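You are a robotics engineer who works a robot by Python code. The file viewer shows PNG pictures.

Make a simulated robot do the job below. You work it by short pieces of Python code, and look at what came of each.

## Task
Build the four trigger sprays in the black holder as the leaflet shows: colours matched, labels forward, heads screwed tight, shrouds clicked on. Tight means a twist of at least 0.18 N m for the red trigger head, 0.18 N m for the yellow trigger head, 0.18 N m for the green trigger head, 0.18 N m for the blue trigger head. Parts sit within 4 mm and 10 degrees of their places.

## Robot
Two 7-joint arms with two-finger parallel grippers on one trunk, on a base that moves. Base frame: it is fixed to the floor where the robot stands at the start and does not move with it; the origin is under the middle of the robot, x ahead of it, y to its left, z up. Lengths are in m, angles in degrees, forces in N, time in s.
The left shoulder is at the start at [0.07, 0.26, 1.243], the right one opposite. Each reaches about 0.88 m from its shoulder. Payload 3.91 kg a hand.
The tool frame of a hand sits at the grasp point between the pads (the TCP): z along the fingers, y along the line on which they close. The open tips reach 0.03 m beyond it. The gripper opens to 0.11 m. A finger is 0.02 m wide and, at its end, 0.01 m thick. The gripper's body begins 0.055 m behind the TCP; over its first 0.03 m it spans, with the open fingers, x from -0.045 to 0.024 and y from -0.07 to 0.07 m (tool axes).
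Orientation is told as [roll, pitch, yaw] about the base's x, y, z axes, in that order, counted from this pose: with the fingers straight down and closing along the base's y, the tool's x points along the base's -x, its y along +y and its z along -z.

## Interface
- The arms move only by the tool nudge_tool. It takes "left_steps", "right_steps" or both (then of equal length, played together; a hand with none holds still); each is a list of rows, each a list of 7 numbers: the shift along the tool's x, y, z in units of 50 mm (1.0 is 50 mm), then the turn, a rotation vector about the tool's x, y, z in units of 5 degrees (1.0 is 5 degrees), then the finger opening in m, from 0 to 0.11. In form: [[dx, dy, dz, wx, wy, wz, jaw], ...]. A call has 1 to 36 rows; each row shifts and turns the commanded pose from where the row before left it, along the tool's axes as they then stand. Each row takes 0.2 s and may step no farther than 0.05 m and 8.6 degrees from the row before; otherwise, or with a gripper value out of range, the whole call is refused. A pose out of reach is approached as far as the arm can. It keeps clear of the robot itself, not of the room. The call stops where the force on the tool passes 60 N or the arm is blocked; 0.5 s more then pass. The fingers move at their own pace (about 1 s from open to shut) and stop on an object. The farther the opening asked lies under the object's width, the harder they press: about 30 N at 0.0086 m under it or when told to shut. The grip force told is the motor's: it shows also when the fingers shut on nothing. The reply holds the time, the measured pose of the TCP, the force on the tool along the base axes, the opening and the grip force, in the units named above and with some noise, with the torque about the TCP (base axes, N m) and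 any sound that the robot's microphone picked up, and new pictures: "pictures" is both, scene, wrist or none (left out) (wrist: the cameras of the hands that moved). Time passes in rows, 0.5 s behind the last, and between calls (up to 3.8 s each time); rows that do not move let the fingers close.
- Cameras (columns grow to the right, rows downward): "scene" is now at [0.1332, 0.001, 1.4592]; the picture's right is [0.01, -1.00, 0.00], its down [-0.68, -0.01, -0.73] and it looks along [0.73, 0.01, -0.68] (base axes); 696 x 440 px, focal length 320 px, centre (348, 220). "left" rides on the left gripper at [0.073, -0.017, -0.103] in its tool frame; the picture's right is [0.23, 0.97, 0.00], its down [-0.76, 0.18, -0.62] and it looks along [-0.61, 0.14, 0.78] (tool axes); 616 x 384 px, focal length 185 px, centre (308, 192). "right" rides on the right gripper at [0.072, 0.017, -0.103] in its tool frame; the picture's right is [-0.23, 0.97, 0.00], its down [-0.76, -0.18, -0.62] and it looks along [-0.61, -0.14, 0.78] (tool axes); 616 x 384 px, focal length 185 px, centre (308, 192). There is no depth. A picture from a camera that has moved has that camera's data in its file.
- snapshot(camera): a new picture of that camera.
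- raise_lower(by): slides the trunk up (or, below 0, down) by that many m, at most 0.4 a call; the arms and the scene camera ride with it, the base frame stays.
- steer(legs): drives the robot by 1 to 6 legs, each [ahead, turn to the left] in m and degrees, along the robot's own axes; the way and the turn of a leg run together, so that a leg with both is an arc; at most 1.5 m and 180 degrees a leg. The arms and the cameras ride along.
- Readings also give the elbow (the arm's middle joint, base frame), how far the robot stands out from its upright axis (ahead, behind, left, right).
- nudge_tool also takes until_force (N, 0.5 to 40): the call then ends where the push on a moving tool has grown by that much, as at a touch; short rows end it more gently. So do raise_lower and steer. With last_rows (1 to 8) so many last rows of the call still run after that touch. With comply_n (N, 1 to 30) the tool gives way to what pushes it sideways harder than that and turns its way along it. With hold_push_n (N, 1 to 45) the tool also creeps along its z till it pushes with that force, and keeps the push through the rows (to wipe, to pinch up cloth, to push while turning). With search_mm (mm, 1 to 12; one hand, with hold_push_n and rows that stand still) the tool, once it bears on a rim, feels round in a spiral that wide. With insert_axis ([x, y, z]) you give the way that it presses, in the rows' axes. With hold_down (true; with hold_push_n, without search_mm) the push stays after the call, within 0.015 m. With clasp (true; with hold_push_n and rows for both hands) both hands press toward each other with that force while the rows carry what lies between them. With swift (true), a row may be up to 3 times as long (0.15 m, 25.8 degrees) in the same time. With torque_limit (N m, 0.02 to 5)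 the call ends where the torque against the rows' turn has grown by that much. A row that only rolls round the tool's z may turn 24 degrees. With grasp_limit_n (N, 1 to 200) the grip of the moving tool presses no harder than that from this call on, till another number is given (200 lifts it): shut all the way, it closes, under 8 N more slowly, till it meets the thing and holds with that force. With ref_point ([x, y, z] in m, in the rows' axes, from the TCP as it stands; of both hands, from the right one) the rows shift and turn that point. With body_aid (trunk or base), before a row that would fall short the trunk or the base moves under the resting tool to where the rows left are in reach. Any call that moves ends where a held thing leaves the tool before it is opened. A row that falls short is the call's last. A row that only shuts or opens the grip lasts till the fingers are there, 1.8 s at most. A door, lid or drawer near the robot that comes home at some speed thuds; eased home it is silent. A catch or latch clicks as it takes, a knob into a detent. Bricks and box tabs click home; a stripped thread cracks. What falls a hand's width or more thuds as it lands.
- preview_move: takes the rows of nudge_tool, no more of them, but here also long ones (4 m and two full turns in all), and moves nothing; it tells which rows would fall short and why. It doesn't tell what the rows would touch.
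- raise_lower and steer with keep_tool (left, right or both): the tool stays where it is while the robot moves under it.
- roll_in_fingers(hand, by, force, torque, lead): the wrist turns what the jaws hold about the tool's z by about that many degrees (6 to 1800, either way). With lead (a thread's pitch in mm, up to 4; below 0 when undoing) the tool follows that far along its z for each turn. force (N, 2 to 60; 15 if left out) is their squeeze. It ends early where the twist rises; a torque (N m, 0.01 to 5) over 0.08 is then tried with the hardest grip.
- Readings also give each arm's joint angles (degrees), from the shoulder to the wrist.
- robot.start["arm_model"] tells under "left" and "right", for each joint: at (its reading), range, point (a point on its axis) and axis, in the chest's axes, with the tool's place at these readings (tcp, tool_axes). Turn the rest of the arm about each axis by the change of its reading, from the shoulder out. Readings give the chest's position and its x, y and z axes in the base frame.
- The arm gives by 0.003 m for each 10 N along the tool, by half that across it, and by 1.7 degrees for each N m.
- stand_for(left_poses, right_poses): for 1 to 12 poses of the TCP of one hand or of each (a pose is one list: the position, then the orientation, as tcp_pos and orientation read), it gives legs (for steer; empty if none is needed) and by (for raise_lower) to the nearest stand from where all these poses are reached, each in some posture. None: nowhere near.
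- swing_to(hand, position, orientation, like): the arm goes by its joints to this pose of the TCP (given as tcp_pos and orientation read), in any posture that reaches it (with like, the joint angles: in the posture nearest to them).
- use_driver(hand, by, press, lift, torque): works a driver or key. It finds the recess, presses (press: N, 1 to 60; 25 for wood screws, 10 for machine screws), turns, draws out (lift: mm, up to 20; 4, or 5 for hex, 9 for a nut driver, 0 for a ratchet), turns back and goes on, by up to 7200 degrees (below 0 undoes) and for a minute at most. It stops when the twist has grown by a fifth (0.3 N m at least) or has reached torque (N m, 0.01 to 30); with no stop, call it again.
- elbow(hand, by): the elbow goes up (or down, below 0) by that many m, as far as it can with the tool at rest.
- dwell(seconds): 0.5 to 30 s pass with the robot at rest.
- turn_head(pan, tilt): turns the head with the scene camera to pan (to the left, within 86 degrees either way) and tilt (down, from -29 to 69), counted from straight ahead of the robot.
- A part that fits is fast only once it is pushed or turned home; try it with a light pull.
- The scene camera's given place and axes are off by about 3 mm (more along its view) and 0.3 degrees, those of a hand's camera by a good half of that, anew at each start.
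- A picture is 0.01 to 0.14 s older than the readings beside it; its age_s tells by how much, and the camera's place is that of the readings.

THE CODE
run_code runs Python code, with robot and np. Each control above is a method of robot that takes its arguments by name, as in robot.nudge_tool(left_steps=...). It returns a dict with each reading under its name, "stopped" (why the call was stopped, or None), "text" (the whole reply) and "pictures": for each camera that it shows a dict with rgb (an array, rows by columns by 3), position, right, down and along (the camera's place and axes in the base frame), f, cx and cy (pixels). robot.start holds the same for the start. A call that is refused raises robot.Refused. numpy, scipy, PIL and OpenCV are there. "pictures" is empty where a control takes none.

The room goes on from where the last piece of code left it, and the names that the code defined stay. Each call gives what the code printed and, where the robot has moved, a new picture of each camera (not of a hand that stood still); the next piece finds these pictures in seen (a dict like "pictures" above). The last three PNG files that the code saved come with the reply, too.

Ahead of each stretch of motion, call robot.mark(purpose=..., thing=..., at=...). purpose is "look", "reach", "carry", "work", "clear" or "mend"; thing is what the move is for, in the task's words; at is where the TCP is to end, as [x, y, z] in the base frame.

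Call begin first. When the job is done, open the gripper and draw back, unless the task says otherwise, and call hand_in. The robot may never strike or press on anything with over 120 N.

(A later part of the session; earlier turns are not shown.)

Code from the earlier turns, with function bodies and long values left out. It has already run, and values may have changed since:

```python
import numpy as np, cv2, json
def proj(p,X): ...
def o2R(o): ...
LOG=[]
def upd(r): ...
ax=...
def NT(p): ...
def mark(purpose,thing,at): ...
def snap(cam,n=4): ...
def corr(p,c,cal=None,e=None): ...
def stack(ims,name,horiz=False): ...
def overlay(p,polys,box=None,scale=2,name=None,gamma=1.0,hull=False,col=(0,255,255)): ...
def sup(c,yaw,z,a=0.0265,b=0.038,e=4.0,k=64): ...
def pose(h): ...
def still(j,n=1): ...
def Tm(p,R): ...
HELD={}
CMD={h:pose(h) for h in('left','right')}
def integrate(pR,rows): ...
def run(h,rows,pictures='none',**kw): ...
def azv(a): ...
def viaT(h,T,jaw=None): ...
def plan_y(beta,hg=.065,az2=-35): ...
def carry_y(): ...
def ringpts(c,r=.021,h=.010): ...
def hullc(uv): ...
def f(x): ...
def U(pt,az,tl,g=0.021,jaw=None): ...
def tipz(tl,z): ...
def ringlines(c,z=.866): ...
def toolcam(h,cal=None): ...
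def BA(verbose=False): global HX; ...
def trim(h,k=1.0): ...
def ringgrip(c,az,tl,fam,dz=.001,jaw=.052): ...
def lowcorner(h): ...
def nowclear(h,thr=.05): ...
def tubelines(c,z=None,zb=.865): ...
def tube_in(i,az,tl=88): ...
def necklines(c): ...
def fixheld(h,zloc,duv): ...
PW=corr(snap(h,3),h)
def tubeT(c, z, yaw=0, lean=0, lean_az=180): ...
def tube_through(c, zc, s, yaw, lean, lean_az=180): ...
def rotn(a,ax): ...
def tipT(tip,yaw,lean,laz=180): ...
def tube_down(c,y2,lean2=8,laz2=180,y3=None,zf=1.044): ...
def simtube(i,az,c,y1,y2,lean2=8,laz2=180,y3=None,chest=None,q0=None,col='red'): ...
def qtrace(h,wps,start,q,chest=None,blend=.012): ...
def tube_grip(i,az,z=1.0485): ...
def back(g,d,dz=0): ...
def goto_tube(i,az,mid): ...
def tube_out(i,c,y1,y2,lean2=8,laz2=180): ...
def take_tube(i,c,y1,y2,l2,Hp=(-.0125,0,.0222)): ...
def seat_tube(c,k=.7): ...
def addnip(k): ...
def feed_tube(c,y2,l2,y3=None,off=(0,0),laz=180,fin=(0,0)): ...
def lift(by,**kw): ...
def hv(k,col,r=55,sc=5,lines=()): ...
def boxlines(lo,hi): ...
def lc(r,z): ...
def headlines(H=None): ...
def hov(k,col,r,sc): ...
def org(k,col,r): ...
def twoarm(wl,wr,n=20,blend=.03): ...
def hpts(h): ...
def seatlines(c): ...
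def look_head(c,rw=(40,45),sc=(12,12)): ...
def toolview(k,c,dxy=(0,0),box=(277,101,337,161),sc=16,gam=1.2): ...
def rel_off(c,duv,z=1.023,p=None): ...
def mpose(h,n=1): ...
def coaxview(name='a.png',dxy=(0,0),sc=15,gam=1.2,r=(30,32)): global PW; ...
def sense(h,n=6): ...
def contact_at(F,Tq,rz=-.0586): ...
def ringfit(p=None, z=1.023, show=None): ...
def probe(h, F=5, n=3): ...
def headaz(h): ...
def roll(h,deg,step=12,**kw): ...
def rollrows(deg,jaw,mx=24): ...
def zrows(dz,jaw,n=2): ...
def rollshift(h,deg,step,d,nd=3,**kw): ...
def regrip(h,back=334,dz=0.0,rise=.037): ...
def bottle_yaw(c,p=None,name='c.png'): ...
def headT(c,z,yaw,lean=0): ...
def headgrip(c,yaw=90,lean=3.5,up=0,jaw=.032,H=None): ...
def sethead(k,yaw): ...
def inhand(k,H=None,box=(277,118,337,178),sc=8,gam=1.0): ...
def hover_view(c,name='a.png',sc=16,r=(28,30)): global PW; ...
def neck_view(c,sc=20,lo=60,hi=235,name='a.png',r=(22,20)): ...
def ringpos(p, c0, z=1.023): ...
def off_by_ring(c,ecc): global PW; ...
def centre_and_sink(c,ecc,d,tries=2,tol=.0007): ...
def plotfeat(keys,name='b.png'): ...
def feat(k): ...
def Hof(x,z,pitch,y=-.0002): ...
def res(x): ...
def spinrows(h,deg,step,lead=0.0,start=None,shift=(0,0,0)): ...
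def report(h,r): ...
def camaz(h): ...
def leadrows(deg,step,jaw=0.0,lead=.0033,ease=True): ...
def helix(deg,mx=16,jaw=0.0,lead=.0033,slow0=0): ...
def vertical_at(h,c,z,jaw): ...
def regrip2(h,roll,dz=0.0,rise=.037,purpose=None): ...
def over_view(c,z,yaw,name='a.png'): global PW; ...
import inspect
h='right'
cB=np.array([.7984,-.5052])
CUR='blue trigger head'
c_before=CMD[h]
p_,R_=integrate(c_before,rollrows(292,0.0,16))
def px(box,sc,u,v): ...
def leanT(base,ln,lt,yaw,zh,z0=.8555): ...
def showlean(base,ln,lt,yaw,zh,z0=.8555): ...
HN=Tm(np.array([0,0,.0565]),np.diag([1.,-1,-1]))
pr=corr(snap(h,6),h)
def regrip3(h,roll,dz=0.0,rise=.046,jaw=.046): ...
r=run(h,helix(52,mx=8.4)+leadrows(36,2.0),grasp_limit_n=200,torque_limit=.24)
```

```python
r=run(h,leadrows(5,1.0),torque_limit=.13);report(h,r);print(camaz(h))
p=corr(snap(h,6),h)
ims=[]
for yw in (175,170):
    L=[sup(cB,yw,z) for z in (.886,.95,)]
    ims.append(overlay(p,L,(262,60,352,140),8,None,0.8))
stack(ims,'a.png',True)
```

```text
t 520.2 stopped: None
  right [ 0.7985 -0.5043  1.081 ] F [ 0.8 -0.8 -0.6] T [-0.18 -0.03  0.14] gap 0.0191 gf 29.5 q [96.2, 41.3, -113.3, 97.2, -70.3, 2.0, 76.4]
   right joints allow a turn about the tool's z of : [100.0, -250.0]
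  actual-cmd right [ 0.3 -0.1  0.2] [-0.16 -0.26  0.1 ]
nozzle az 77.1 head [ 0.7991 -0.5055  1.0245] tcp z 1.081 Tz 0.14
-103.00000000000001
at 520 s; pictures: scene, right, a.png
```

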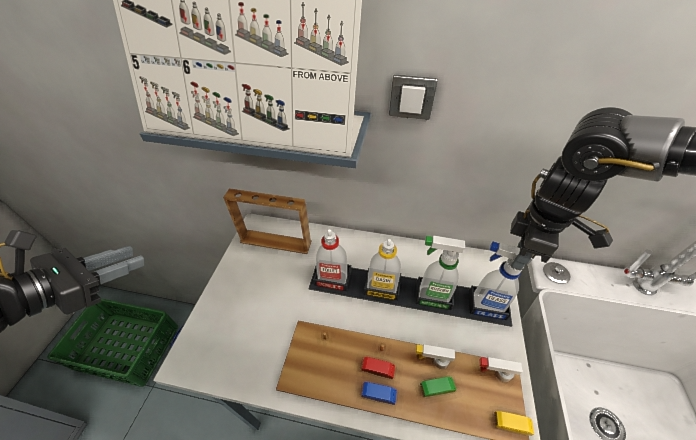

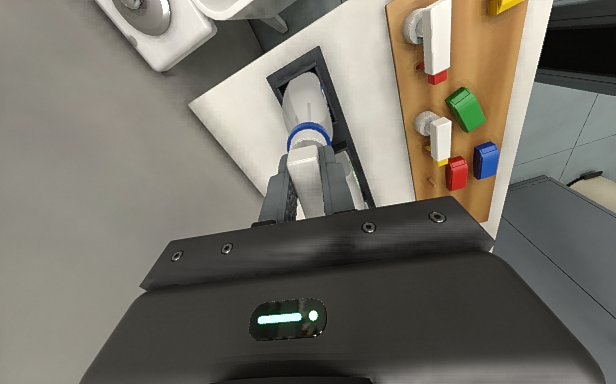

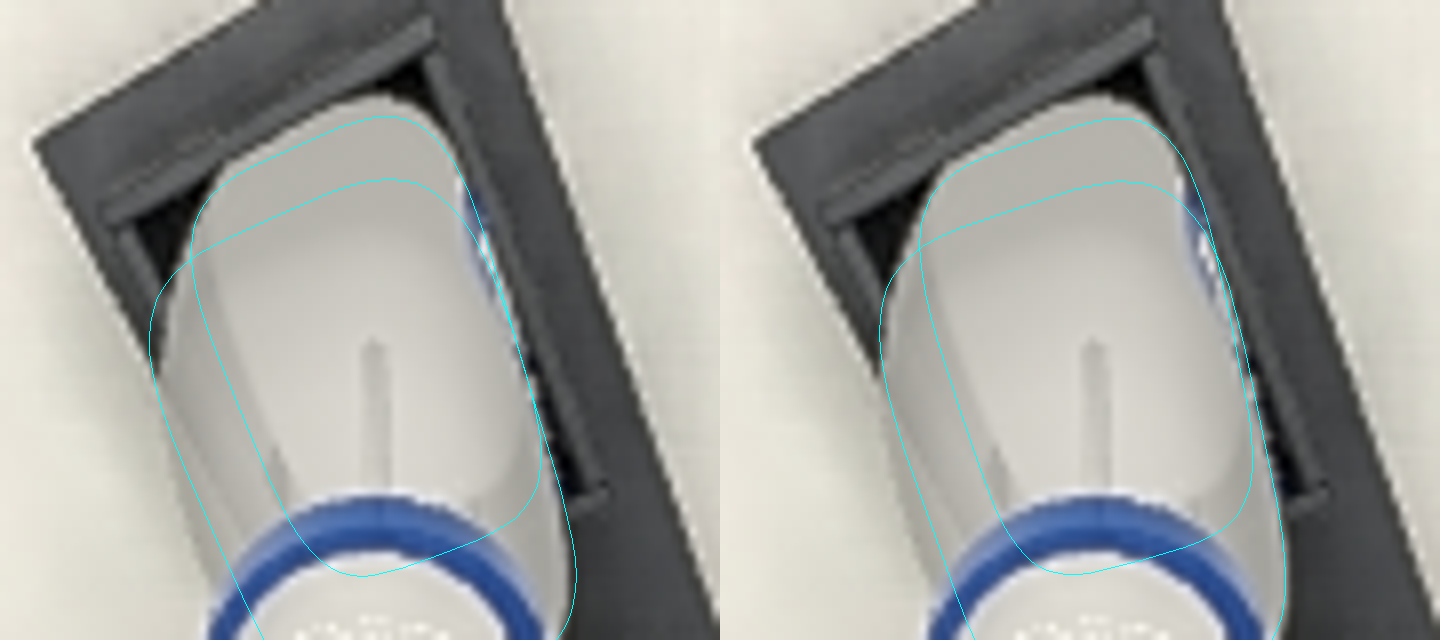

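```python
r=run(h,[[0,0,0,0,0,-.1,0.0]]+still(0.0,1));report(h,r)
T0=r[h+'_torque'][2]
r=run(h,leadrows(3.6,.6),torque_limit=.22);report(h,r);print(camaz(h),T0)
```

```text
t 520.6 stopped: None
  right [ 0.7992 -0.5035  1.0801] F [ 0.2 -0.6  1. ] T [-0.21 -0.05  0.02] gap 0.0191 gf 30.1 q [96.1, 41.4, -113.3, 97.1, -70.2, 2.1, 75.9]
   right joints allow a turn about the tool's z of : [100.0, -250.0]
  actual-cmd right [-0.6 -1.1  0. ] [ 0.01 -0.05 -0.1 ]
nozzle az 77.4 head [ 0.7981 -0.5063  1.0243] tcp z 1.0801 Tz 0.02
t 523.1 stopped: None
  right [ 0.7993 -0.5048  1.0806] F [-1.2 -0.6  0.8] T [-0.13  0.06  0.13] gap 0.0191 gf 30.2 q [95.9, 41.2, -112.7, 97.0, -70.7, 1.9, 79.3]
   right joints allow a turn about the tool's z of : [90.0, -260.0]
  actual-cmd right [-0.  -0.4  0.8] [-0.22 -0.23  0.12]
nozzle az 74.0 head [ 0.7988 -0.5059  1.0251] tcp z 1.0806 Tz 0.13
-106.10000000000002 0.02
at 523 s; pictures: scene, right
```

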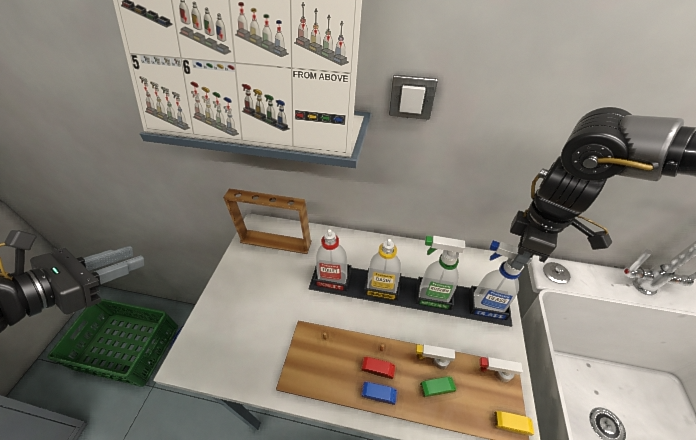

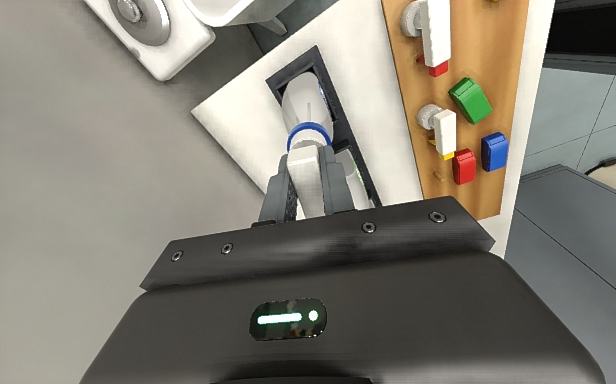

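```python
p77=p;p74=corr(snap(h,8),h)
stack([overlay(x,[],(272,60,347,140),10,None,0.8) for x in (p77,p74)],'a.png',True)
ims=[]
for yw in (173,168,163):
    L=[sup(cB,yw,z) for z in (.886,.93,)]
    ims.append(overlay(p74,L,(272,60,347,140),7,None,0.8))
stack(ims,'b.png',True)
ps=corr(snap('scene',8),'scene')
overlay(ps,[],(405,235,535,330),10,'c.png',0.9)
```

```text
at 523 s; pictures: a.png, b.png, c.png
```

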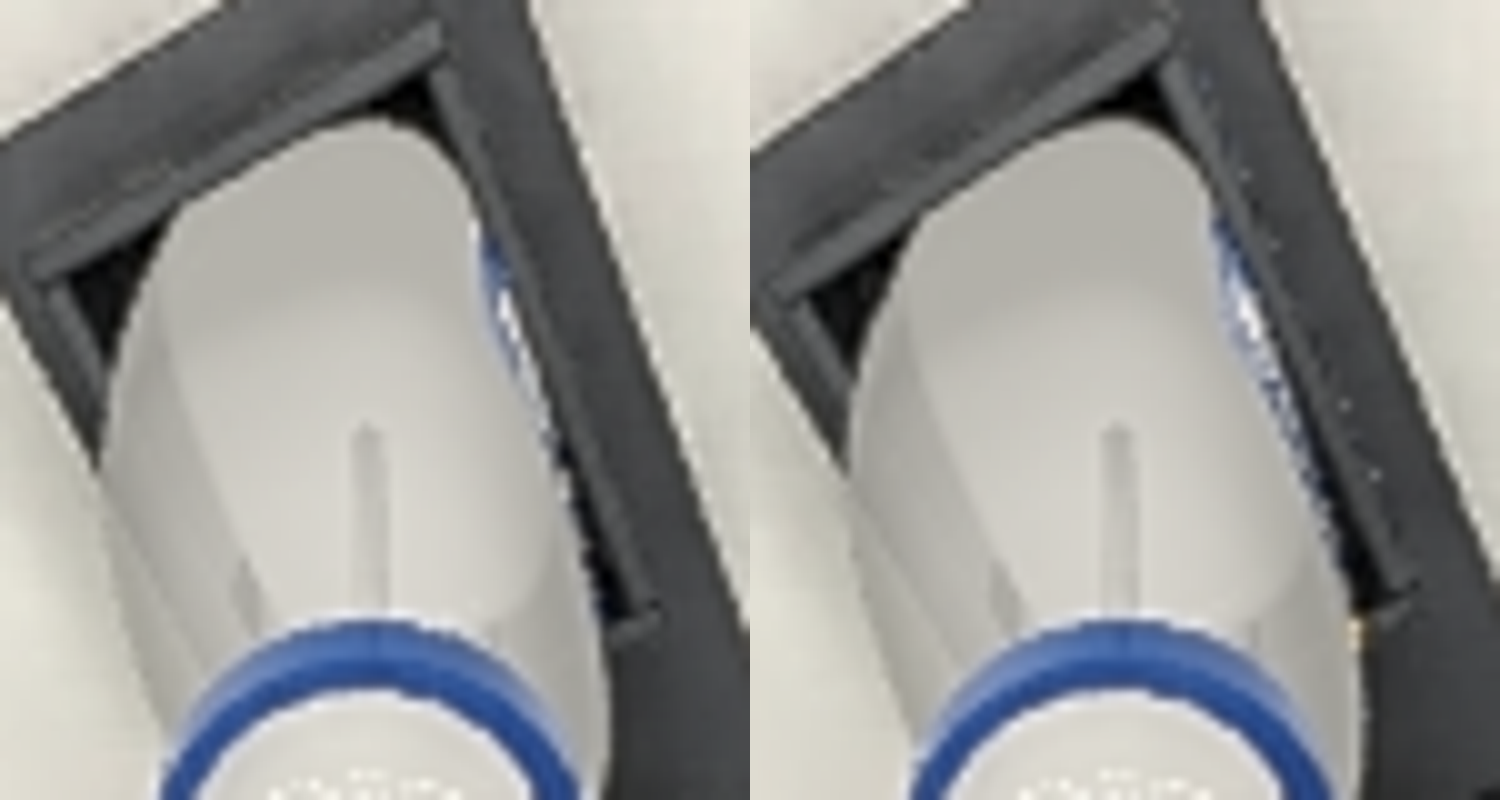

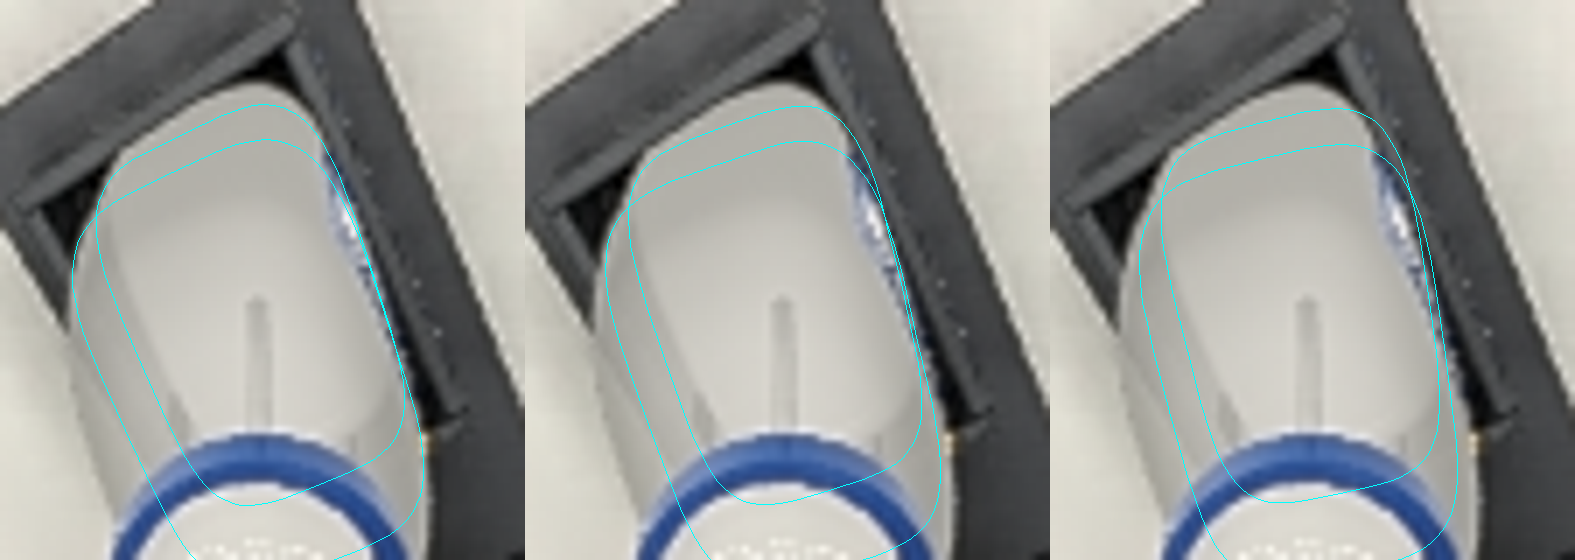

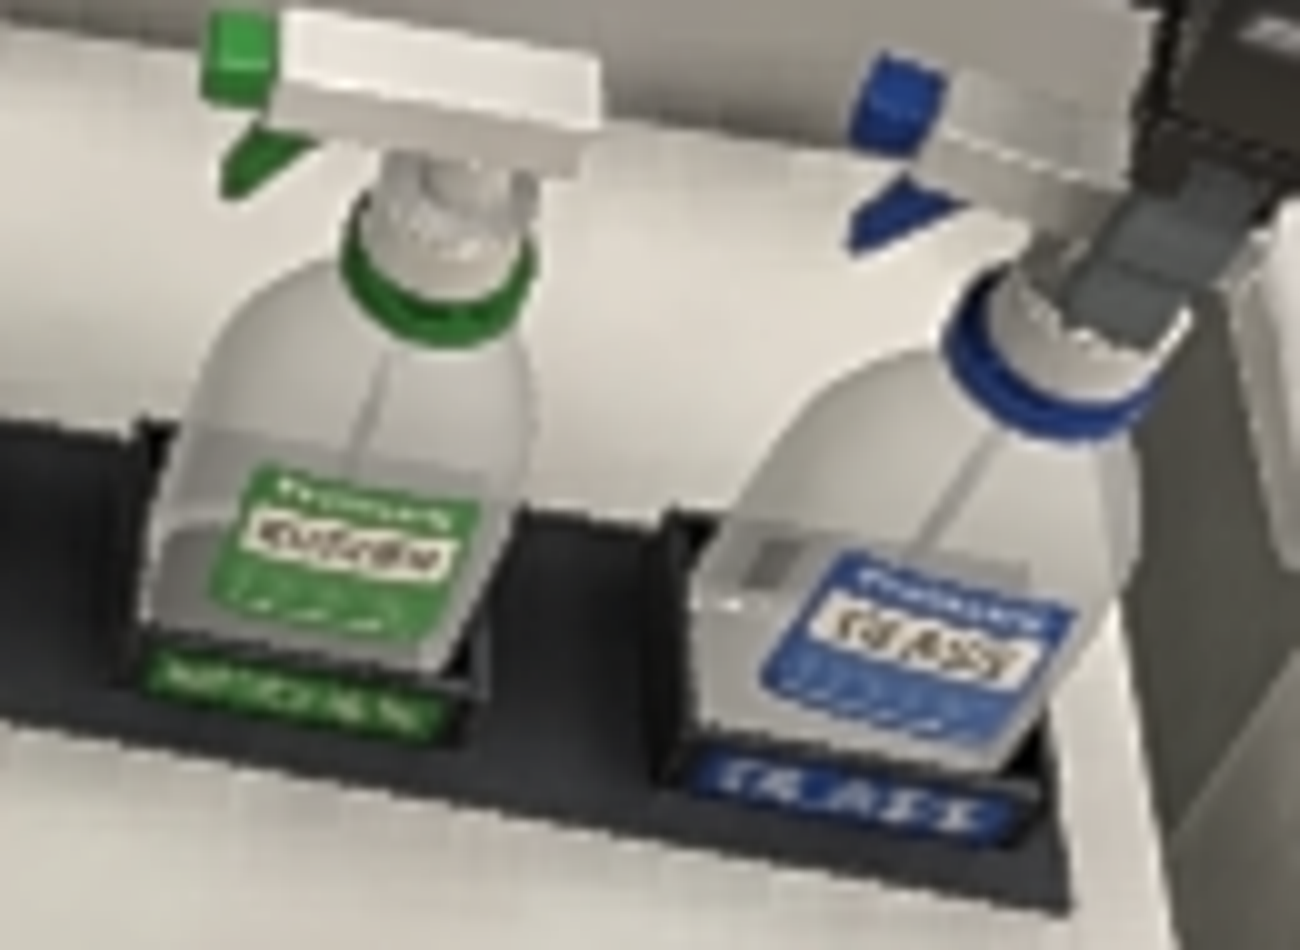

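```python
out=[]
for i in range(6):
    r=upd(robot.dwell(seconds=.5));out.append((r['time_s'],r['right_torque'][2]))
print(out)
for r_ in LOG[-130:]:
    if 'right_torque' in r_ and (abs(r_['right_torque'][2])>.055 or (r_['stopped'] and 'torque' in r_['stopped'])):
        R_=o2R(r_['right_orientation']);x=NT(R_[:,0])
        print(r_['time_s'],'cam',round(np.degrees(np.arctan2(x[1],x[0])),1),'z',r_['right_tcp_pos'][2],'T',r_['right_torque'],'Fz',r_['right_contact_force'][2],(r_['stopped'] or '')[:20])
import linecache,re
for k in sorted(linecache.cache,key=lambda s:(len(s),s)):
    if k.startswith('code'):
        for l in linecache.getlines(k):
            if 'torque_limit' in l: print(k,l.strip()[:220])
```

```text
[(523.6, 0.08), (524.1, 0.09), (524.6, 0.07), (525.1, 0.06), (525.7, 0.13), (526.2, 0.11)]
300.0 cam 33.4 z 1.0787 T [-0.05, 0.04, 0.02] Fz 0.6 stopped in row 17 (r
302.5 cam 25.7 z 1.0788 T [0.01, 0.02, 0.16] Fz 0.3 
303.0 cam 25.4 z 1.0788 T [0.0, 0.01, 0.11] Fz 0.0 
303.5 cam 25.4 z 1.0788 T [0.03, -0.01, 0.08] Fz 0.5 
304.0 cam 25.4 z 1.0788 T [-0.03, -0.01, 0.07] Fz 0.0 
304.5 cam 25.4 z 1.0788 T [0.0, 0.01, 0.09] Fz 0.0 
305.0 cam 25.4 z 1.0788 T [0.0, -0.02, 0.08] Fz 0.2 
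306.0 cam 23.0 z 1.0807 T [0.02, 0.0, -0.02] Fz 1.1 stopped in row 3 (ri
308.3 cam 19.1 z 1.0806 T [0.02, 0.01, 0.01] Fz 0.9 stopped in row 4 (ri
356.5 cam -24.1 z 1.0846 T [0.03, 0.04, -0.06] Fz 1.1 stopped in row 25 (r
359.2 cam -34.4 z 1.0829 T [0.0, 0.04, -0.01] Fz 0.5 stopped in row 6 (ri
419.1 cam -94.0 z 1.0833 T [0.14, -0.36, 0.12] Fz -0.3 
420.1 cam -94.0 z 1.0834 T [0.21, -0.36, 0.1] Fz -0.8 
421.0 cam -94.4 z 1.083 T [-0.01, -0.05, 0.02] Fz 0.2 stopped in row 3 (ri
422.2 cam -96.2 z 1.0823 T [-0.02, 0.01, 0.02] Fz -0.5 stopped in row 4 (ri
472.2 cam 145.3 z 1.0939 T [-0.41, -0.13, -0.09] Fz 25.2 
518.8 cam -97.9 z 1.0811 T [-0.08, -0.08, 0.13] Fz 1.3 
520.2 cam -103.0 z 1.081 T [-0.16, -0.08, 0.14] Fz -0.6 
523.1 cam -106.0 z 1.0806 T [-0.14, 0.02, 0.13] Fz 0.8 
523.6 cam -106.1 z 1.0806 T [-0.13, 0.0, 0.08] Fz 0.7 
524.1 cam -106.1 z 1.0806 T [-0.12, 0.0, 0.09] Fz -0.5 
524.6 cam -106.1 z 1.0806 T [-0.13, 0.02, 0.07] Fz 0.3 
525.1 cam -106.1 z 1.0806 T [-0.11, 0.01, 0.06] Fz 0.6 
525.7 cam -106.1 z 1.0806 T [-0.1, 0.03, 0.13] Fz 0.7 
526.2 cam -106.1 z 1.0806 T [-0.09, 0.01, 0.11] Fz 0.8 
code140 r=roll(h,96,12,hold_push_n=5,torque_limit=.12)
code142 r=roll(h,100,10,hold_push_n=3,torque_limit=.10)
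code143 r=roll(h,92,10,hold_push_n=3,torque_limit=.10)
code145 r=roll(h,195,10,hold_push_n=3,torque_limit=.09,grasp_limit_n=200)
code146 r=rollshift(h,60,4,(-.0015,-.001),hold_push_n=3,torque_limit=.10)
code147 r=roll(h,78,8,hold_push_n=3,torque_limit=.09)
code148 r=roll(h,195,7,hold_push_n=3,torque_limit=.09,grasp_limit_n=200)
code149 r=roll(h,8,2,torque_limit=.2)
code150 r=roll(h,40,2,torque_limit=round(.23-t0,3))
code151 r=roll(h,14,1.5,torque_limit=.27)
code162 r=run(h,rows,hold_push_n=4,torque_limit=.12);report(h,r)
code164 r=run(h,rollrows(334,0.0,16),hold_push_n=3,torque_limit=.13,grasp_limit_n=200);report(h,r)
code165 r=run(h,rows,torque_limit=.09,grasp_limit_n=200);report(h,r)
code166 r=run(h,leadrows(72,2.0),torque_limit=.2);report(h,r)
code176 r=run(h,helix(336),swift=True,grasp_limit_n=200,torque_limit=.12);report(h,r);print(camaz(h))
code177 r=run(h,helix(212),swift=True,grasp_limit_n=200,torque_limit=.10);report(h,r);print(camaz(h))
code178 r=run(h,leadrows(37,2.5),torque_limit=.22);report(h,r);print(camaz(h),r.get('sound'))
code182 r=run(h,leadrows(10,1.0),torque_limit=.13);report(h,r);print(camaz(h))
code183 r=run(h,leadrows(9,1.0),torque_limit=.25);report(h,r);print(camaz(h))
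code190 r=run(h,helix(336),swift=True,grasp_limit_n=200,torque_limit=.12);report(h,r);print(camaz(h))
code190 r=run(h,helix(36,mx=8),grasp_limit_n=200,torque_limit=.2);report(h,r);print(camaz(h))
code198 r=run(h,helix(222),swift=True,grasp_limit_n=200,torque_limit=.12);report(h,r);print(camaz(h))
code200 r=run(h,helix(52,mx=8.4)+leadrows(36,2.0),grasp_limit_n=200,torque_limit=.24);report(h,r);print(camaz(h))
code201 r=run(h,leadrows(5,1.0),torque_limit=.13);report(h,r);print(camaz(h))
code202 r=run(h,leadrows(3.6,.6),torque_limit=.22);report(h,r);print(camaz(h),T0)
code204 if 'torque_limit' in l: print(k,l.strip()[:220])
at 526 s; pictures: scene
```

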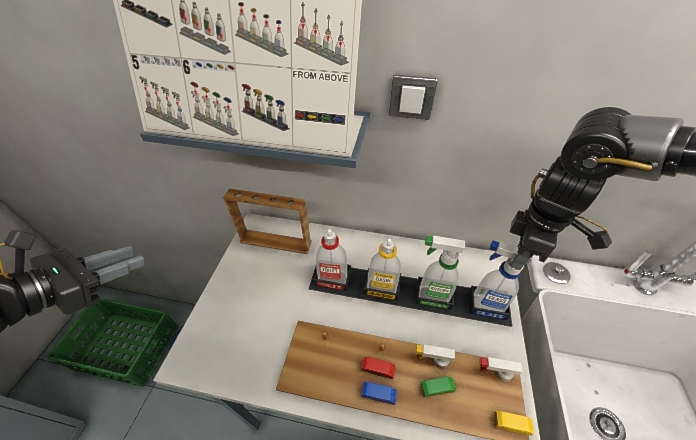

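```python
def regrip3(h,roll,dz=0.0,rise=.046,jaw=.046,mk=True):
    rows=still(jaw,1)+zrows(-rise,jaw)+rollrows(roll,jaw)+zrows(rise+dz,jaw,3)
    t=robot.preview_move(**{h+'_steps':rows})['text'];assert t.startswith('every'),t
    if mk: mark('reach',CUR,CMD[h][0])
    r=run(h,rows);assert not r['stopped'] and np.linalg.norm(r[h+'_contact_force'])<3.5,r[h+'_contact_force']
    if mk: mark('work',CUR,CMD[h][0])
    r=run(h,still(0.0,1),grasp_limit_n=14);assert .018<r[h+'_finger_gap']<.0215,r[h+'_finger_gap'];return r
mark('mend',CUR,CMD[h][0])
rows=helix(-252,slow0=3)
t=robot.preview_move(right_steps=[[0,0,0,0,0,x[5],0] for x in rows])['text'];assert t.startswith('every'),t
r=run(h,rows,swift=True,grasp_limit_n=200);report(h,r);print(camaz(h))
r=regrip3(h,336,mk=False)
r=run(h,helix(-336),swift=True,grasp_limit_n=200);report(h,r);print(camaz(h))
over_view(cB,1.030,camaz(h)+180,'a.png')
```

```text
t 530.3 stopped: None
  right [ 0.7984 -0.5048  1.083 ] F [-0.2 -1.3  0.2] T [-0.17 -0.01 -0.02] gap 0.0191 gf 30.1 q [104.7, 37.5, -128.9, 98.8, -59.2, 7.1, -168.5]
   right joints allow a turn about the tool's z of : [340.0, -10.0]
  actual-cmd right [0.5 2.2 0.7] [-0.05  0.08 -0.02]
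nozzle az -34.1 head [ 0.7987 -0.5032  1.0273] tcp z 1.083 Tz -0.02
145.9
t 535.3 stopped: None
  right [ 0.7971 -0.5047  1.0818] F [-0.4  1.1  0.2] T [ 0.01 -0.01 -0.01] gap 0.0464 gf 0.1 q [96.5, 41.2, -113.6, 97.2, -70.0, 2.5, 163.9]
   right joints allow a turn about the tool's z of : [10.0, -340.0]
  actual-cmd right [-0.1 -1.2 -1.7] [ 0.34  0.12 -0.39]
t 537.5 stopped: None
  right [ 0.7987 -0.5032  1.0819] F [-0.5 -0.  -0.5] T [-0.02  0.06  0.01] gap 0.0197 gf 15.4 q [96.6, 41.1, -113.6, 97.1, -70.3, 2.6, 164.1]
   right_mean force : [0.24, -0.17, 0.21]
   right joints allow a turn about the tool's z of : [10.0, -340.0]
  actual-cmd right [-0.7  0.2 -1. ] [ 0.01  0.17 -0.37]
t 542.3 stopped: None
  right [ 0.798  -0.5041  1.085 ] F [ 1.  -0.   0.9] T [-0.05  0.03  0.  ] gap 0.019 gf 30.0 q [105.7, 37.6, -129.5, 99.5, -58.6, 7.4, -168.1]
   right joints allow a turn about the tool's z of : [340.0, -10.0]
  actual-cmd right [-1.5  1.  -0.8] [ 0.19  0.01 -0.06]
nozzle az -34.2 head [ 0.7968 -0.5042  1.0289] tcp z 1.085 Tz 0.0
145.89999999999995
tcp [ 0.7969 -0.5042  1.0854] axis [ 0.0001 -0.0033  1.    ] cmd [ 0.7984 -0.5052  1.0862]
at 542 s; pictures: scene, right, a.png
```

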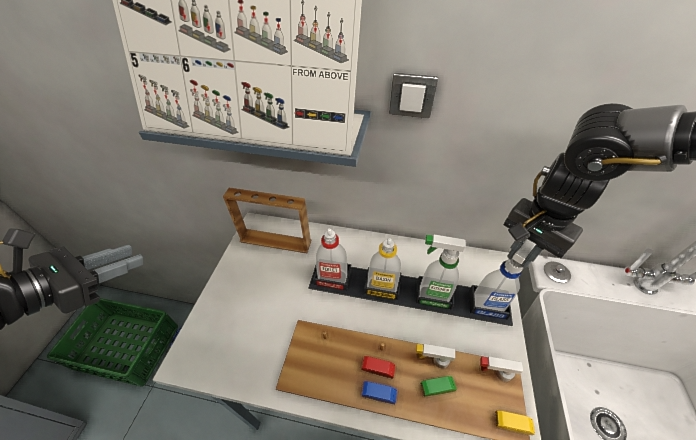

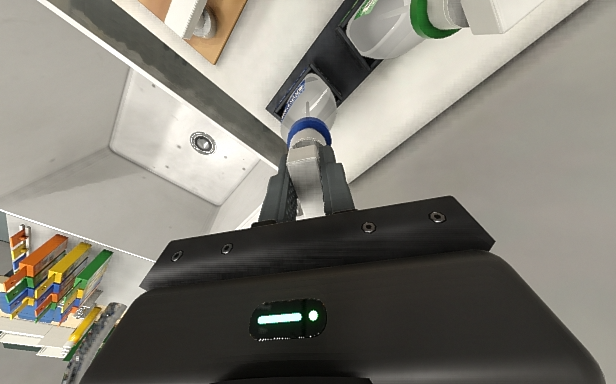

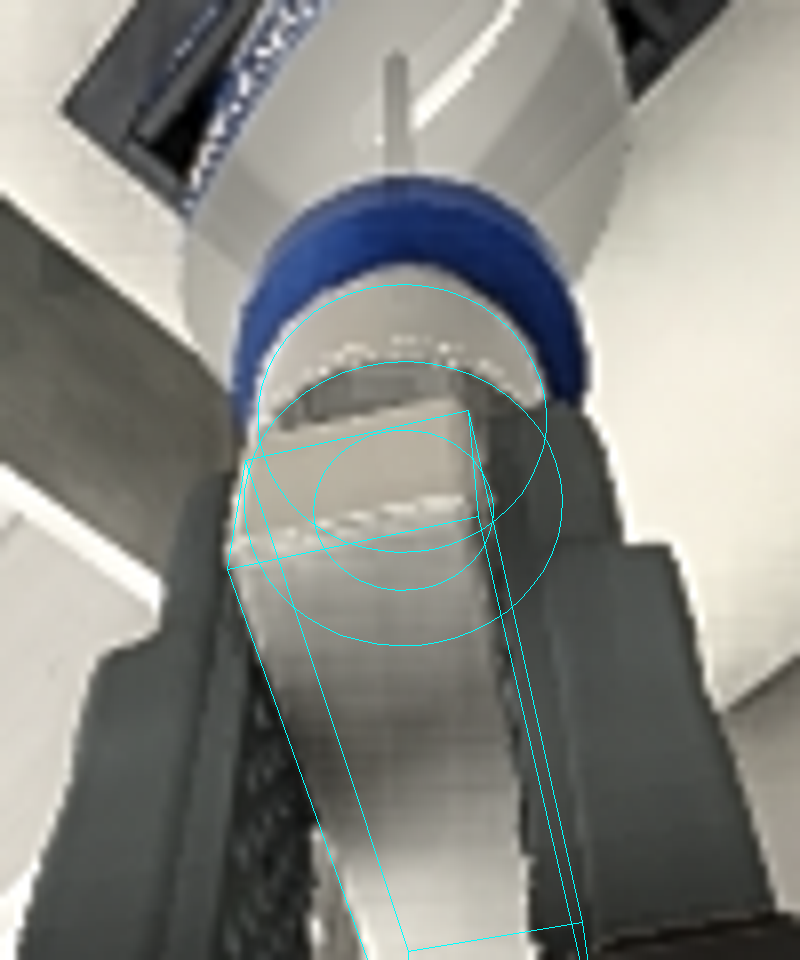

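```python
r=regrip3(h,156,dz=-.001,mk=False)
HELD[h]=HN.copy()
pl0=corr(snap('left',6),'left')
rows=helix(-154,lead=.004)+[[0,0,-.0017/.05,0,0,0,0.0]]*2+[[0,0,0,0,0,34.9/5/4,0.0]]*4
r=run(h,rows,swift=True,grasp_limit_n=200);report(h,r);print(camaz(h))
pl=corr(snap('left',6),'left')
stack([overlay(pl0,[],(490,60,570,120),9,None,1.0),overlay(pl,[],(490,60,570,120),9,None,1.0)],'b.png',True)
over_view(cB,1.035,camaz(h),'a.png')
ims=[]
for yw in (180,186):
    L=[sup(cB,yw,z) for z in (.886,.95,)]
    ims.append(overlay(PW,L,(262,60,352,140),8,None,0.8))
stack(ims,'c.png',True)
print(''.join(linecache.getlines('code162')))
```

```text
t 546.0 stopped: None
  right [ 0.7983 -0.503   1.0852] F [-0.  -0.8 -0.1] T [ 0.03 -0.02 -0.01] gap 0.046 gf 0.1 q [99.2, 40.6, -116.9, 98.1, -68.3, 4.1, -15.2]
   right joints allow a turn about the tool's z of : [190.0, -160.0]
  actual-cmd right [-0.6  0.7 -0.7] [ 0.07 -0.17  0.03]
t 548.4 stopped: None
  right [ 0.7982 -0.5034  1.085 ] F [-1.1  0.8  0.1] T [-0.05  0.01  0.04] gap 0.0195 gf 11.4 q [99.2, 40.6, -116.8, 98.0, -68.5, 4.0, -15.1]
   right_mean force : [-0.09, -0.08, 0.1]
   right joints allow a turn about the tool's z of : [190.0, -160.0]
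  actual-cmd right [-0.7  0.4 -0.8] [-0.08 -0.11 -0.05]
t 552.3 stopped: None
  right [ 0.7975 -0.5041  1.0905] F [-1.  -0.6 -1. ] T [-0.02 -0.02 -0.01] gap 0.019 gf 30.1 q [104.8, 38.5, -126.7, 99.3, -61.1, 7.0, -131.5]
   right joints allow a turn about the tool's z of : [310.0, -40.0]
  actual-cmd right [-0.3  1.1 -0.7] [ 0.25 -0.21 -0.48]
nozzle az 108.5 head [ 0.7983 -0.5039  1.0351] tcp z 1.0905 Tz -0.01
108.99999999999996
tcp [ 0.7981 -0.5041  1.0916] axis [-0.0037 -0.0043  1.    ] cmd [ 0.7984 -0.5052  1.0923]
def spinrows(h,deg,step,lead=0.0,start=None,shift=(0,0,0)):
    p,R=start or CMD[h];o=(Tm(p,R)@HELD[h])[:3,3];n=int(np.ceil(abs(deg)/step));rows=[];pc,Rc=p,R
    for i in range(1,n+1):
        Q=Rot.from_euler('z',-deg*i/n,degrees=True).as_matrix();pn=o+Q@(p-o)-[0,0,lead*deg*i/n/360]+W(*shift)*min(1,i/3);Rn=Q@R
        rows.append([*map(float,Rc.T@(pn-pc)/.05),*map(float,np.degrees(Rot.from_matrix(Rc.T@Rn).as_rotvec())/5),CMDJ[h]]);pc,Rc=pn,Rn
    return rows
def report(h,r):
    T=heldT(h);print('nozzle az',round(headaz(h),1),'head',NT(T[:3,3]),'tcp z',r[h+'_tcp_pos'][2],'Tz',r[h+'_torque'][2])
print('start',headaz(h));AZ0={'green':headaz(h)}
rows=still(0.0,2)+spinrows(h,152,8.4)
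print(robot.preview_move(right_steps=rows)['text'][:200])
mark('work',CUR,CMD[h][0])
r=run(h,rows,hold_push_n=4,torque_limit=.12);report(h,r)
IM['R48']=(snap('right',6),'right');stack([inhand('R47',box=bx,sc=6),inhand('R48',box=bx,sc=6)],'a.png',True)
at 552 s; pictures: scene, right, b.png, a.png, c.png
```

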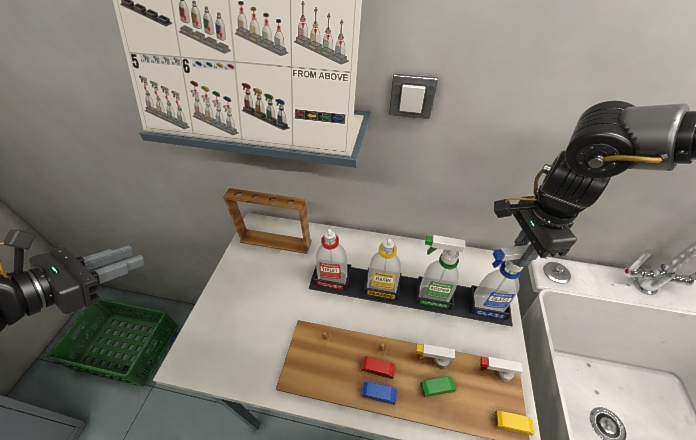

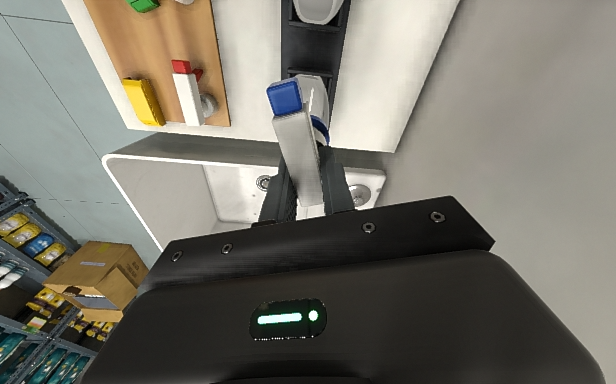

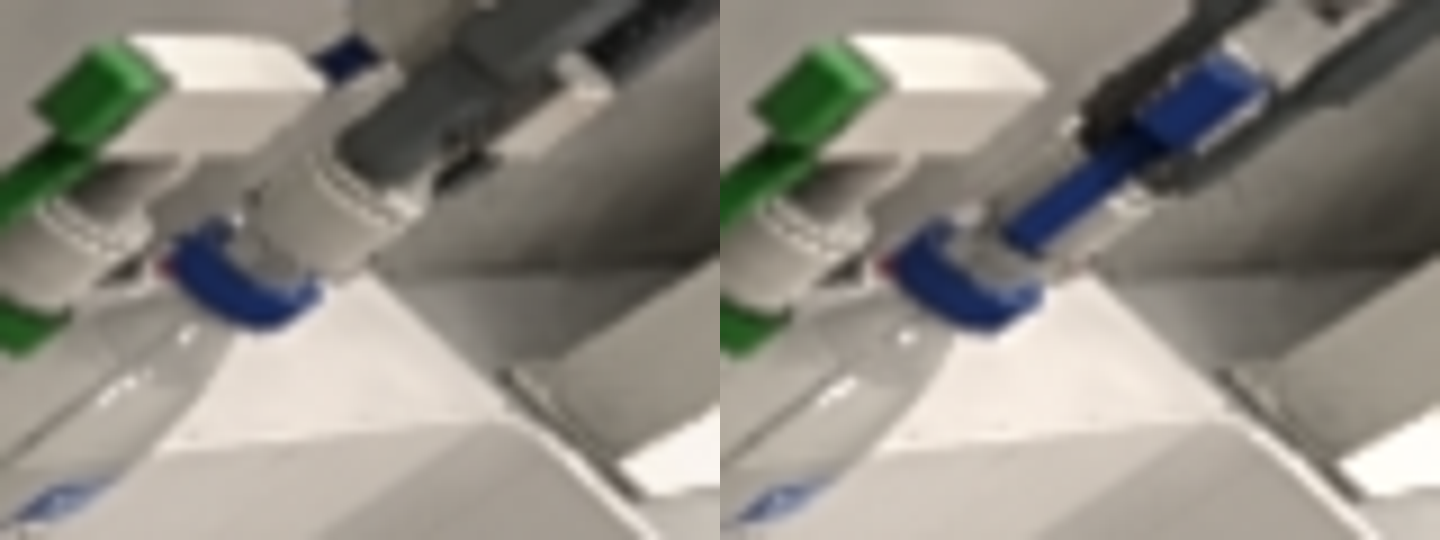

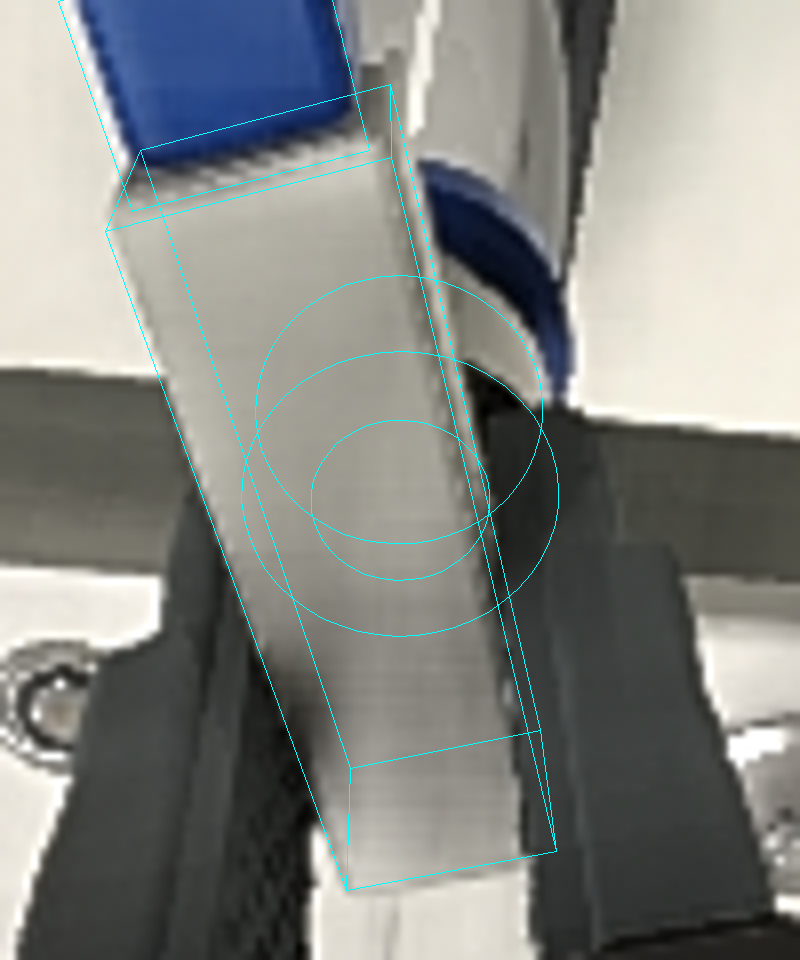

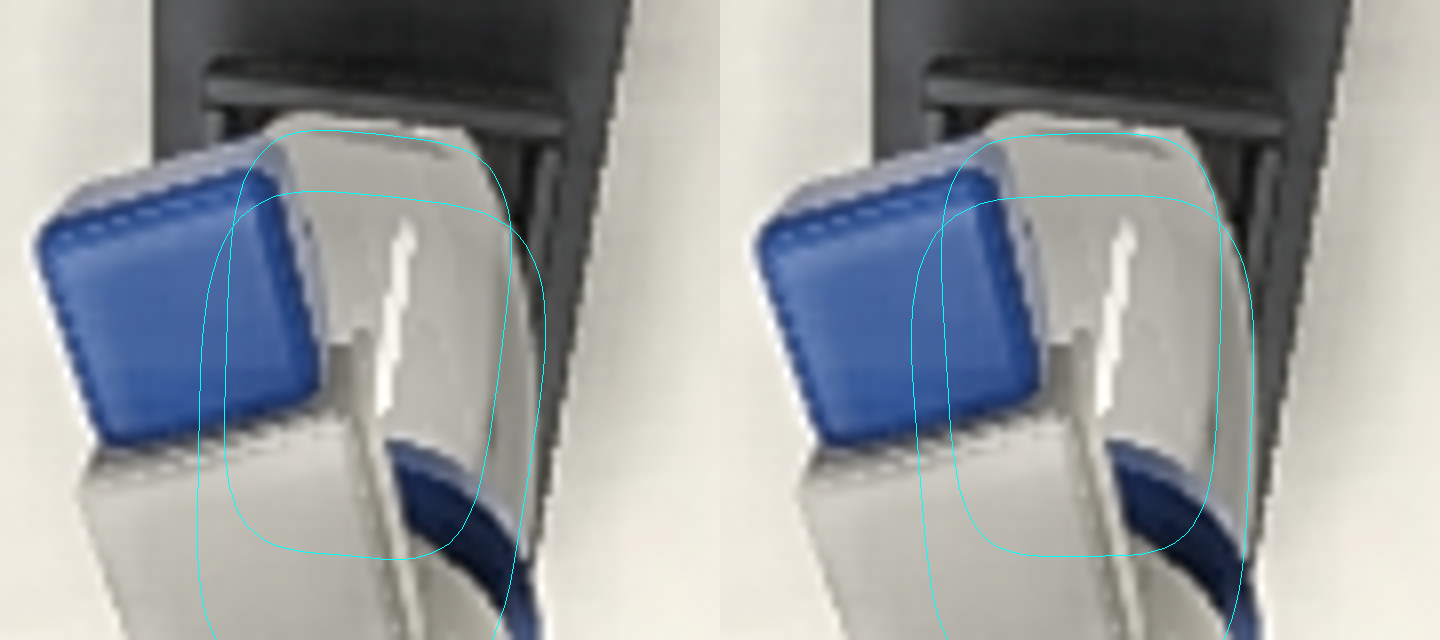

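```python
pn=corr(snap(h,10),h)
bx=(258,70,340,215)
stack([overlay(pr,[],bx,7,None,1.2),overlay(pn,[],bx,7,None,1.2)],'a.png',True)
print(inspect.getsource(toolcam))
import scipy.ndimage as ndi
tc=toolcam(h)
def prof(p,X0,X1,n=400,w=(-.004,0,.004)):
    out=0
    for y in w:
        X=np.linspace(X0,X1,n)+[0,y,0];uv=proj(tc,X)
        out=out+np.stack([ndi.map_coordinates(p['f32'][...,c],[uv[:,1]-.5,uv[:,0]-.5],order=3) for c in range(3)],1)
    return out/len(w)
import matplotlib;matplotlib.use('Agg');import matplotlib.pyplot as plt
fig,ax=plt.subplots(2,1,figsize=(13,8))
xs=np.linspace(.068,-.03,400)
for p_,c_ in((pr,'b'),(pn,'r')):
    a=prof(p_,np.array([.068,0,-.0015]),np.array([-.03,0,-.0015]));ax[0].plot(xs*1000,a[:,0],c_);ax[0].plot(xs*1000,a[:,2],c_+'--')
    a=prof(p_,np.array([.035,.0115,.0565]),np.array([-.005,.0115,.0565]),w=(0,.001));ax[1].plot(np.linspace(35,-5,400),a[:,0],c_)
for a in ax:a.grid()
fig.savefig('b.png')
```

```text
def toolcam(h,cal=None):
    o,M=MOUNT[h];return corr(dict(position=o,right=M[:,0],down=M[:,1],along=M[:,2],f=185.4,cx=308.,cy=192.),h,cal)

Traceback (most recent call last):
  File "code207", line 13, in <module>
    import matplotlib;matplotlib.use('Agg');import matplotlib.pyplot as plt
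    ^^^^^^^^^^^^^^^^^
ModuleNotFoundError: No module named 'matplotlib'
at 552 s; pictures: a.png
```

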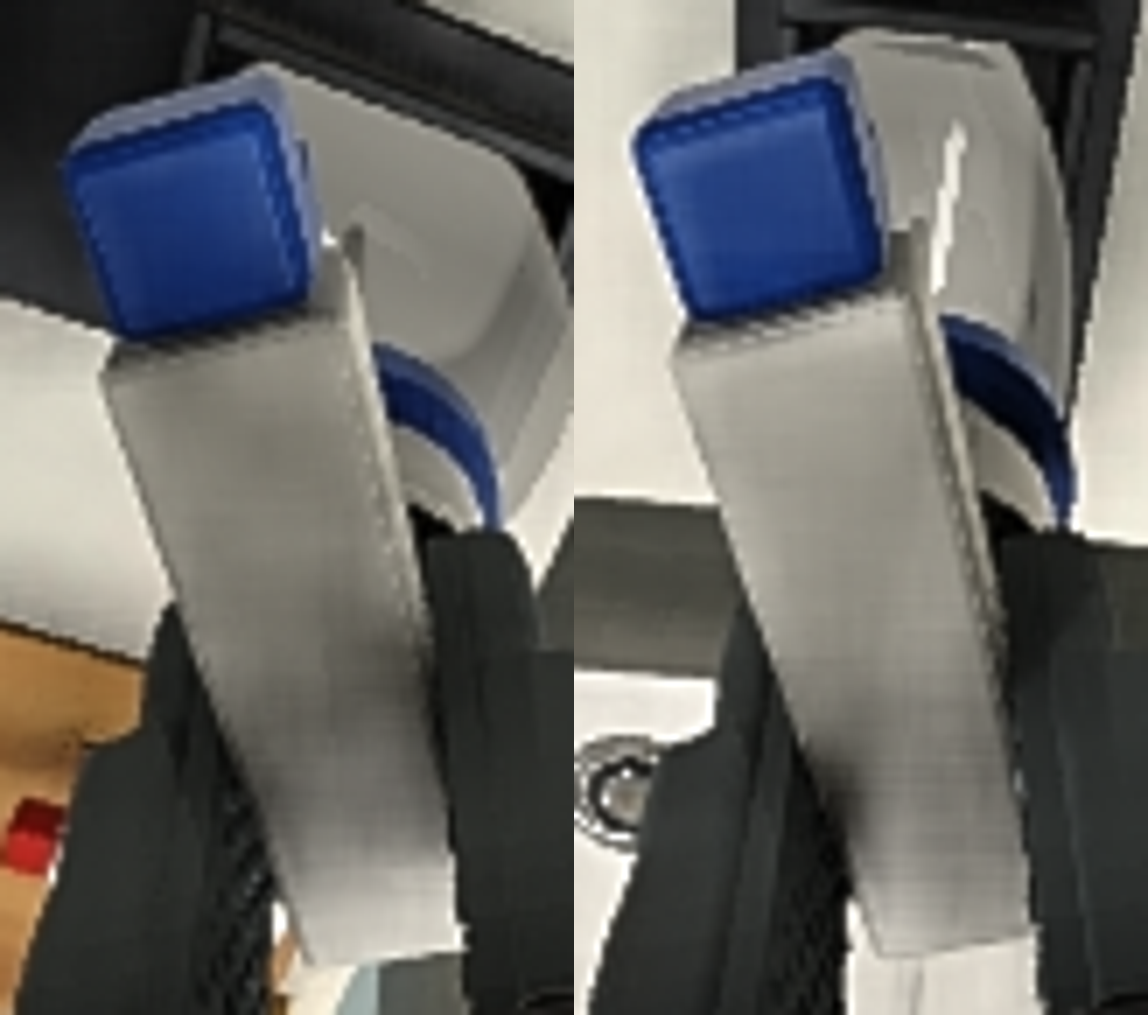

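```python
r=run(h,zrows(.006,0.0,3),until_force=3);report(h,r)
z_=r['right_tcp_pos'][2]
assert r['stopped'] and abs(z_-.056-1.0317)<.0022,z_
c_before=CMD[h];print(NT(c_before[0]))
mark('work',CUR,CMD[h][0])
def startrows(deg,mx=16): 
    a=[2,2,3,3,4,6,10];n=int(np.ceil((deg-sum(a))/mx+.5));w=np.ones(n);w[-1]=.5;a+=list((deg-sum(a))*w/w.sum())
    return still(0.0,4)+[[0,0,0,0,0,float(x/5),0.0] for x in a]
rows=startrows(298);print(len(rows))
r=run(h,rows,hold_push_n=4.5);report(h,r)
p_,R_=integrate(c_before,rows);z_=np.mean([pose(h)[0][2] for _ in range(2)]+[r['right_tcp_pos'][2]])
CMD[h]=(np.r_[p_[:2],z_-.0012],R_)
print(camaz(h),NT(CMD[h][0]))
over_view(cB,1.029,camaz(h),'a.png')
```

```text
t 553.6 stopped: stopped in row 3 (right hand): the force on the tool changed by as much as was asked; the commanded pose now lies on the row's line, as far along as the tool got
  right [ 0.798  -0.504   1.0851] F [-1.  -0.5 -0.1] T [-0.1   0.06  0.02] gap 0.019 gf 30.5 q [104.3, 38.4, -126.8, 99.1, -60.9, 6.7, -131.8]
   right joints allow a turn about the tool's z of : [310.0, -40.0]
   stopped in row 3 (right hand) : the force on the tool changed by as much as was asked; the commanded pose now lies on the row's line, as far along as the tool got
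  (on the line) actual-cmd right [-0.6  1.   0. ] [ 0.18 -0.12 -0.2 ]
nozzle az 108.8 head [ 0.7979 -0.504   1.0305] tcp z 1.0851 Tz 0.02
Traceback (most recent call last):
  File "code208", line 3, in <module>
    assert r['stopped'] and abs(z_-.056-1.0317)<.0022,z_
           ^^^^^^^^^^^^^^^^^^^^^^^^^^^^^^^^^^^^^^^^^^
AssertionError: 1.0851
at 554 s; pictures: scene, right
```

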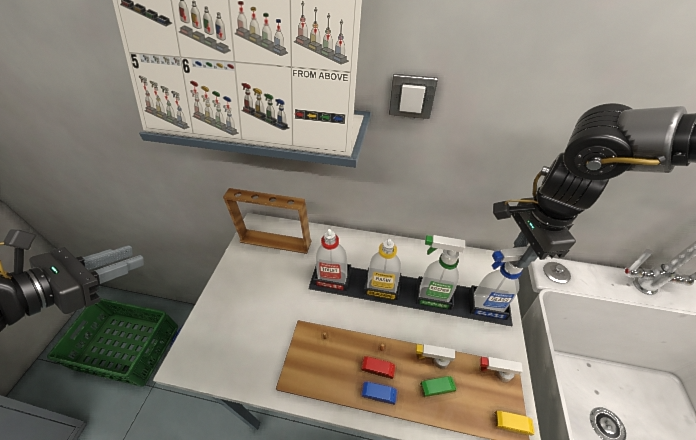

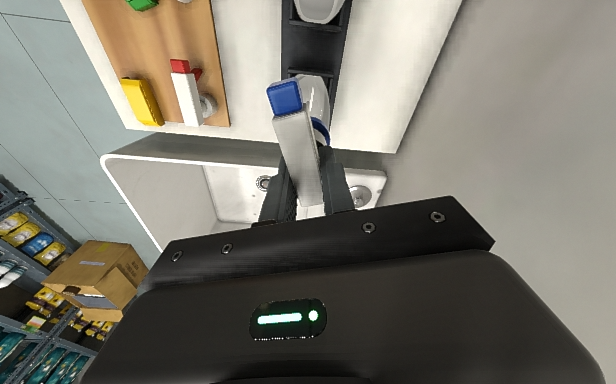

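```python
HELD[h]=Tm(np.array([0.001,0,.055]),np.diag([1.,-1,-1]))
c_before=CMD[h];print(NT(c_before[0]))
mark('work',CUR,CMD[h][0])
def startrows(deg,mx=16): 
    a=[2,2,3,3,4,6,10];n=int(np.ceil((deg-sum(a))/mx+.5));w=np.ones(n);w[-1]=.5;a+=list((deg-sum(a))*w/w.sum())
    return still(0.0,4)+[[0,0,0,0,0,float(x/5),0.0] for x in a]
rows=startrows(298);print(len(rows))
r=run(h,rows,hold_push_n=4.5);report(h,r)
p_,R_=integrate(c_before,rows);z_=np.mean([pose(h)[0][2] for _ in range(2)]+[r['right_tcp_pos'][2]])
CMD[h]=(np.r_[p_[:2],z_-.0012],R_)
print(camaz(h),NT(CMD[h][0]))
over_view(cB,1.029,camaz(h),'a.png')
```

```text
[ 0.7984 -0.5052  1.087 ]
29
t 559.9 stopped: None
  right [ 0.7983 -0.5061  1.0838] F [-0.2 -0.3  4.1] T [-0.19 -0.04  0.03] gap 0.019 gf 30.2 q [84.3, 43.3, -91.2, 94.9, -85.0, -4.6, 159.1]
   right joints allow a turn about the tool's z of : [10.0, -340.0]
  (re-based) right (array([-1.1,  0.3, -2.2]), array([ 0.19, -0.13, -0.58]))
nozzle az 170.4 head [ 0.7965 -0.5045  1.0298] tcp z 1.0838 Tz 0.03
170.99999999999997 [ 0.7984 -0.5052  1.0832]
tcp [ 0.7973 -0.5049  1.0848] axis [-0.0022 -0.0033  1.    ] cmd [ 0.7984 -0.5052  1.0832]
at 560 s; pictures: scene, right, a.png
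```

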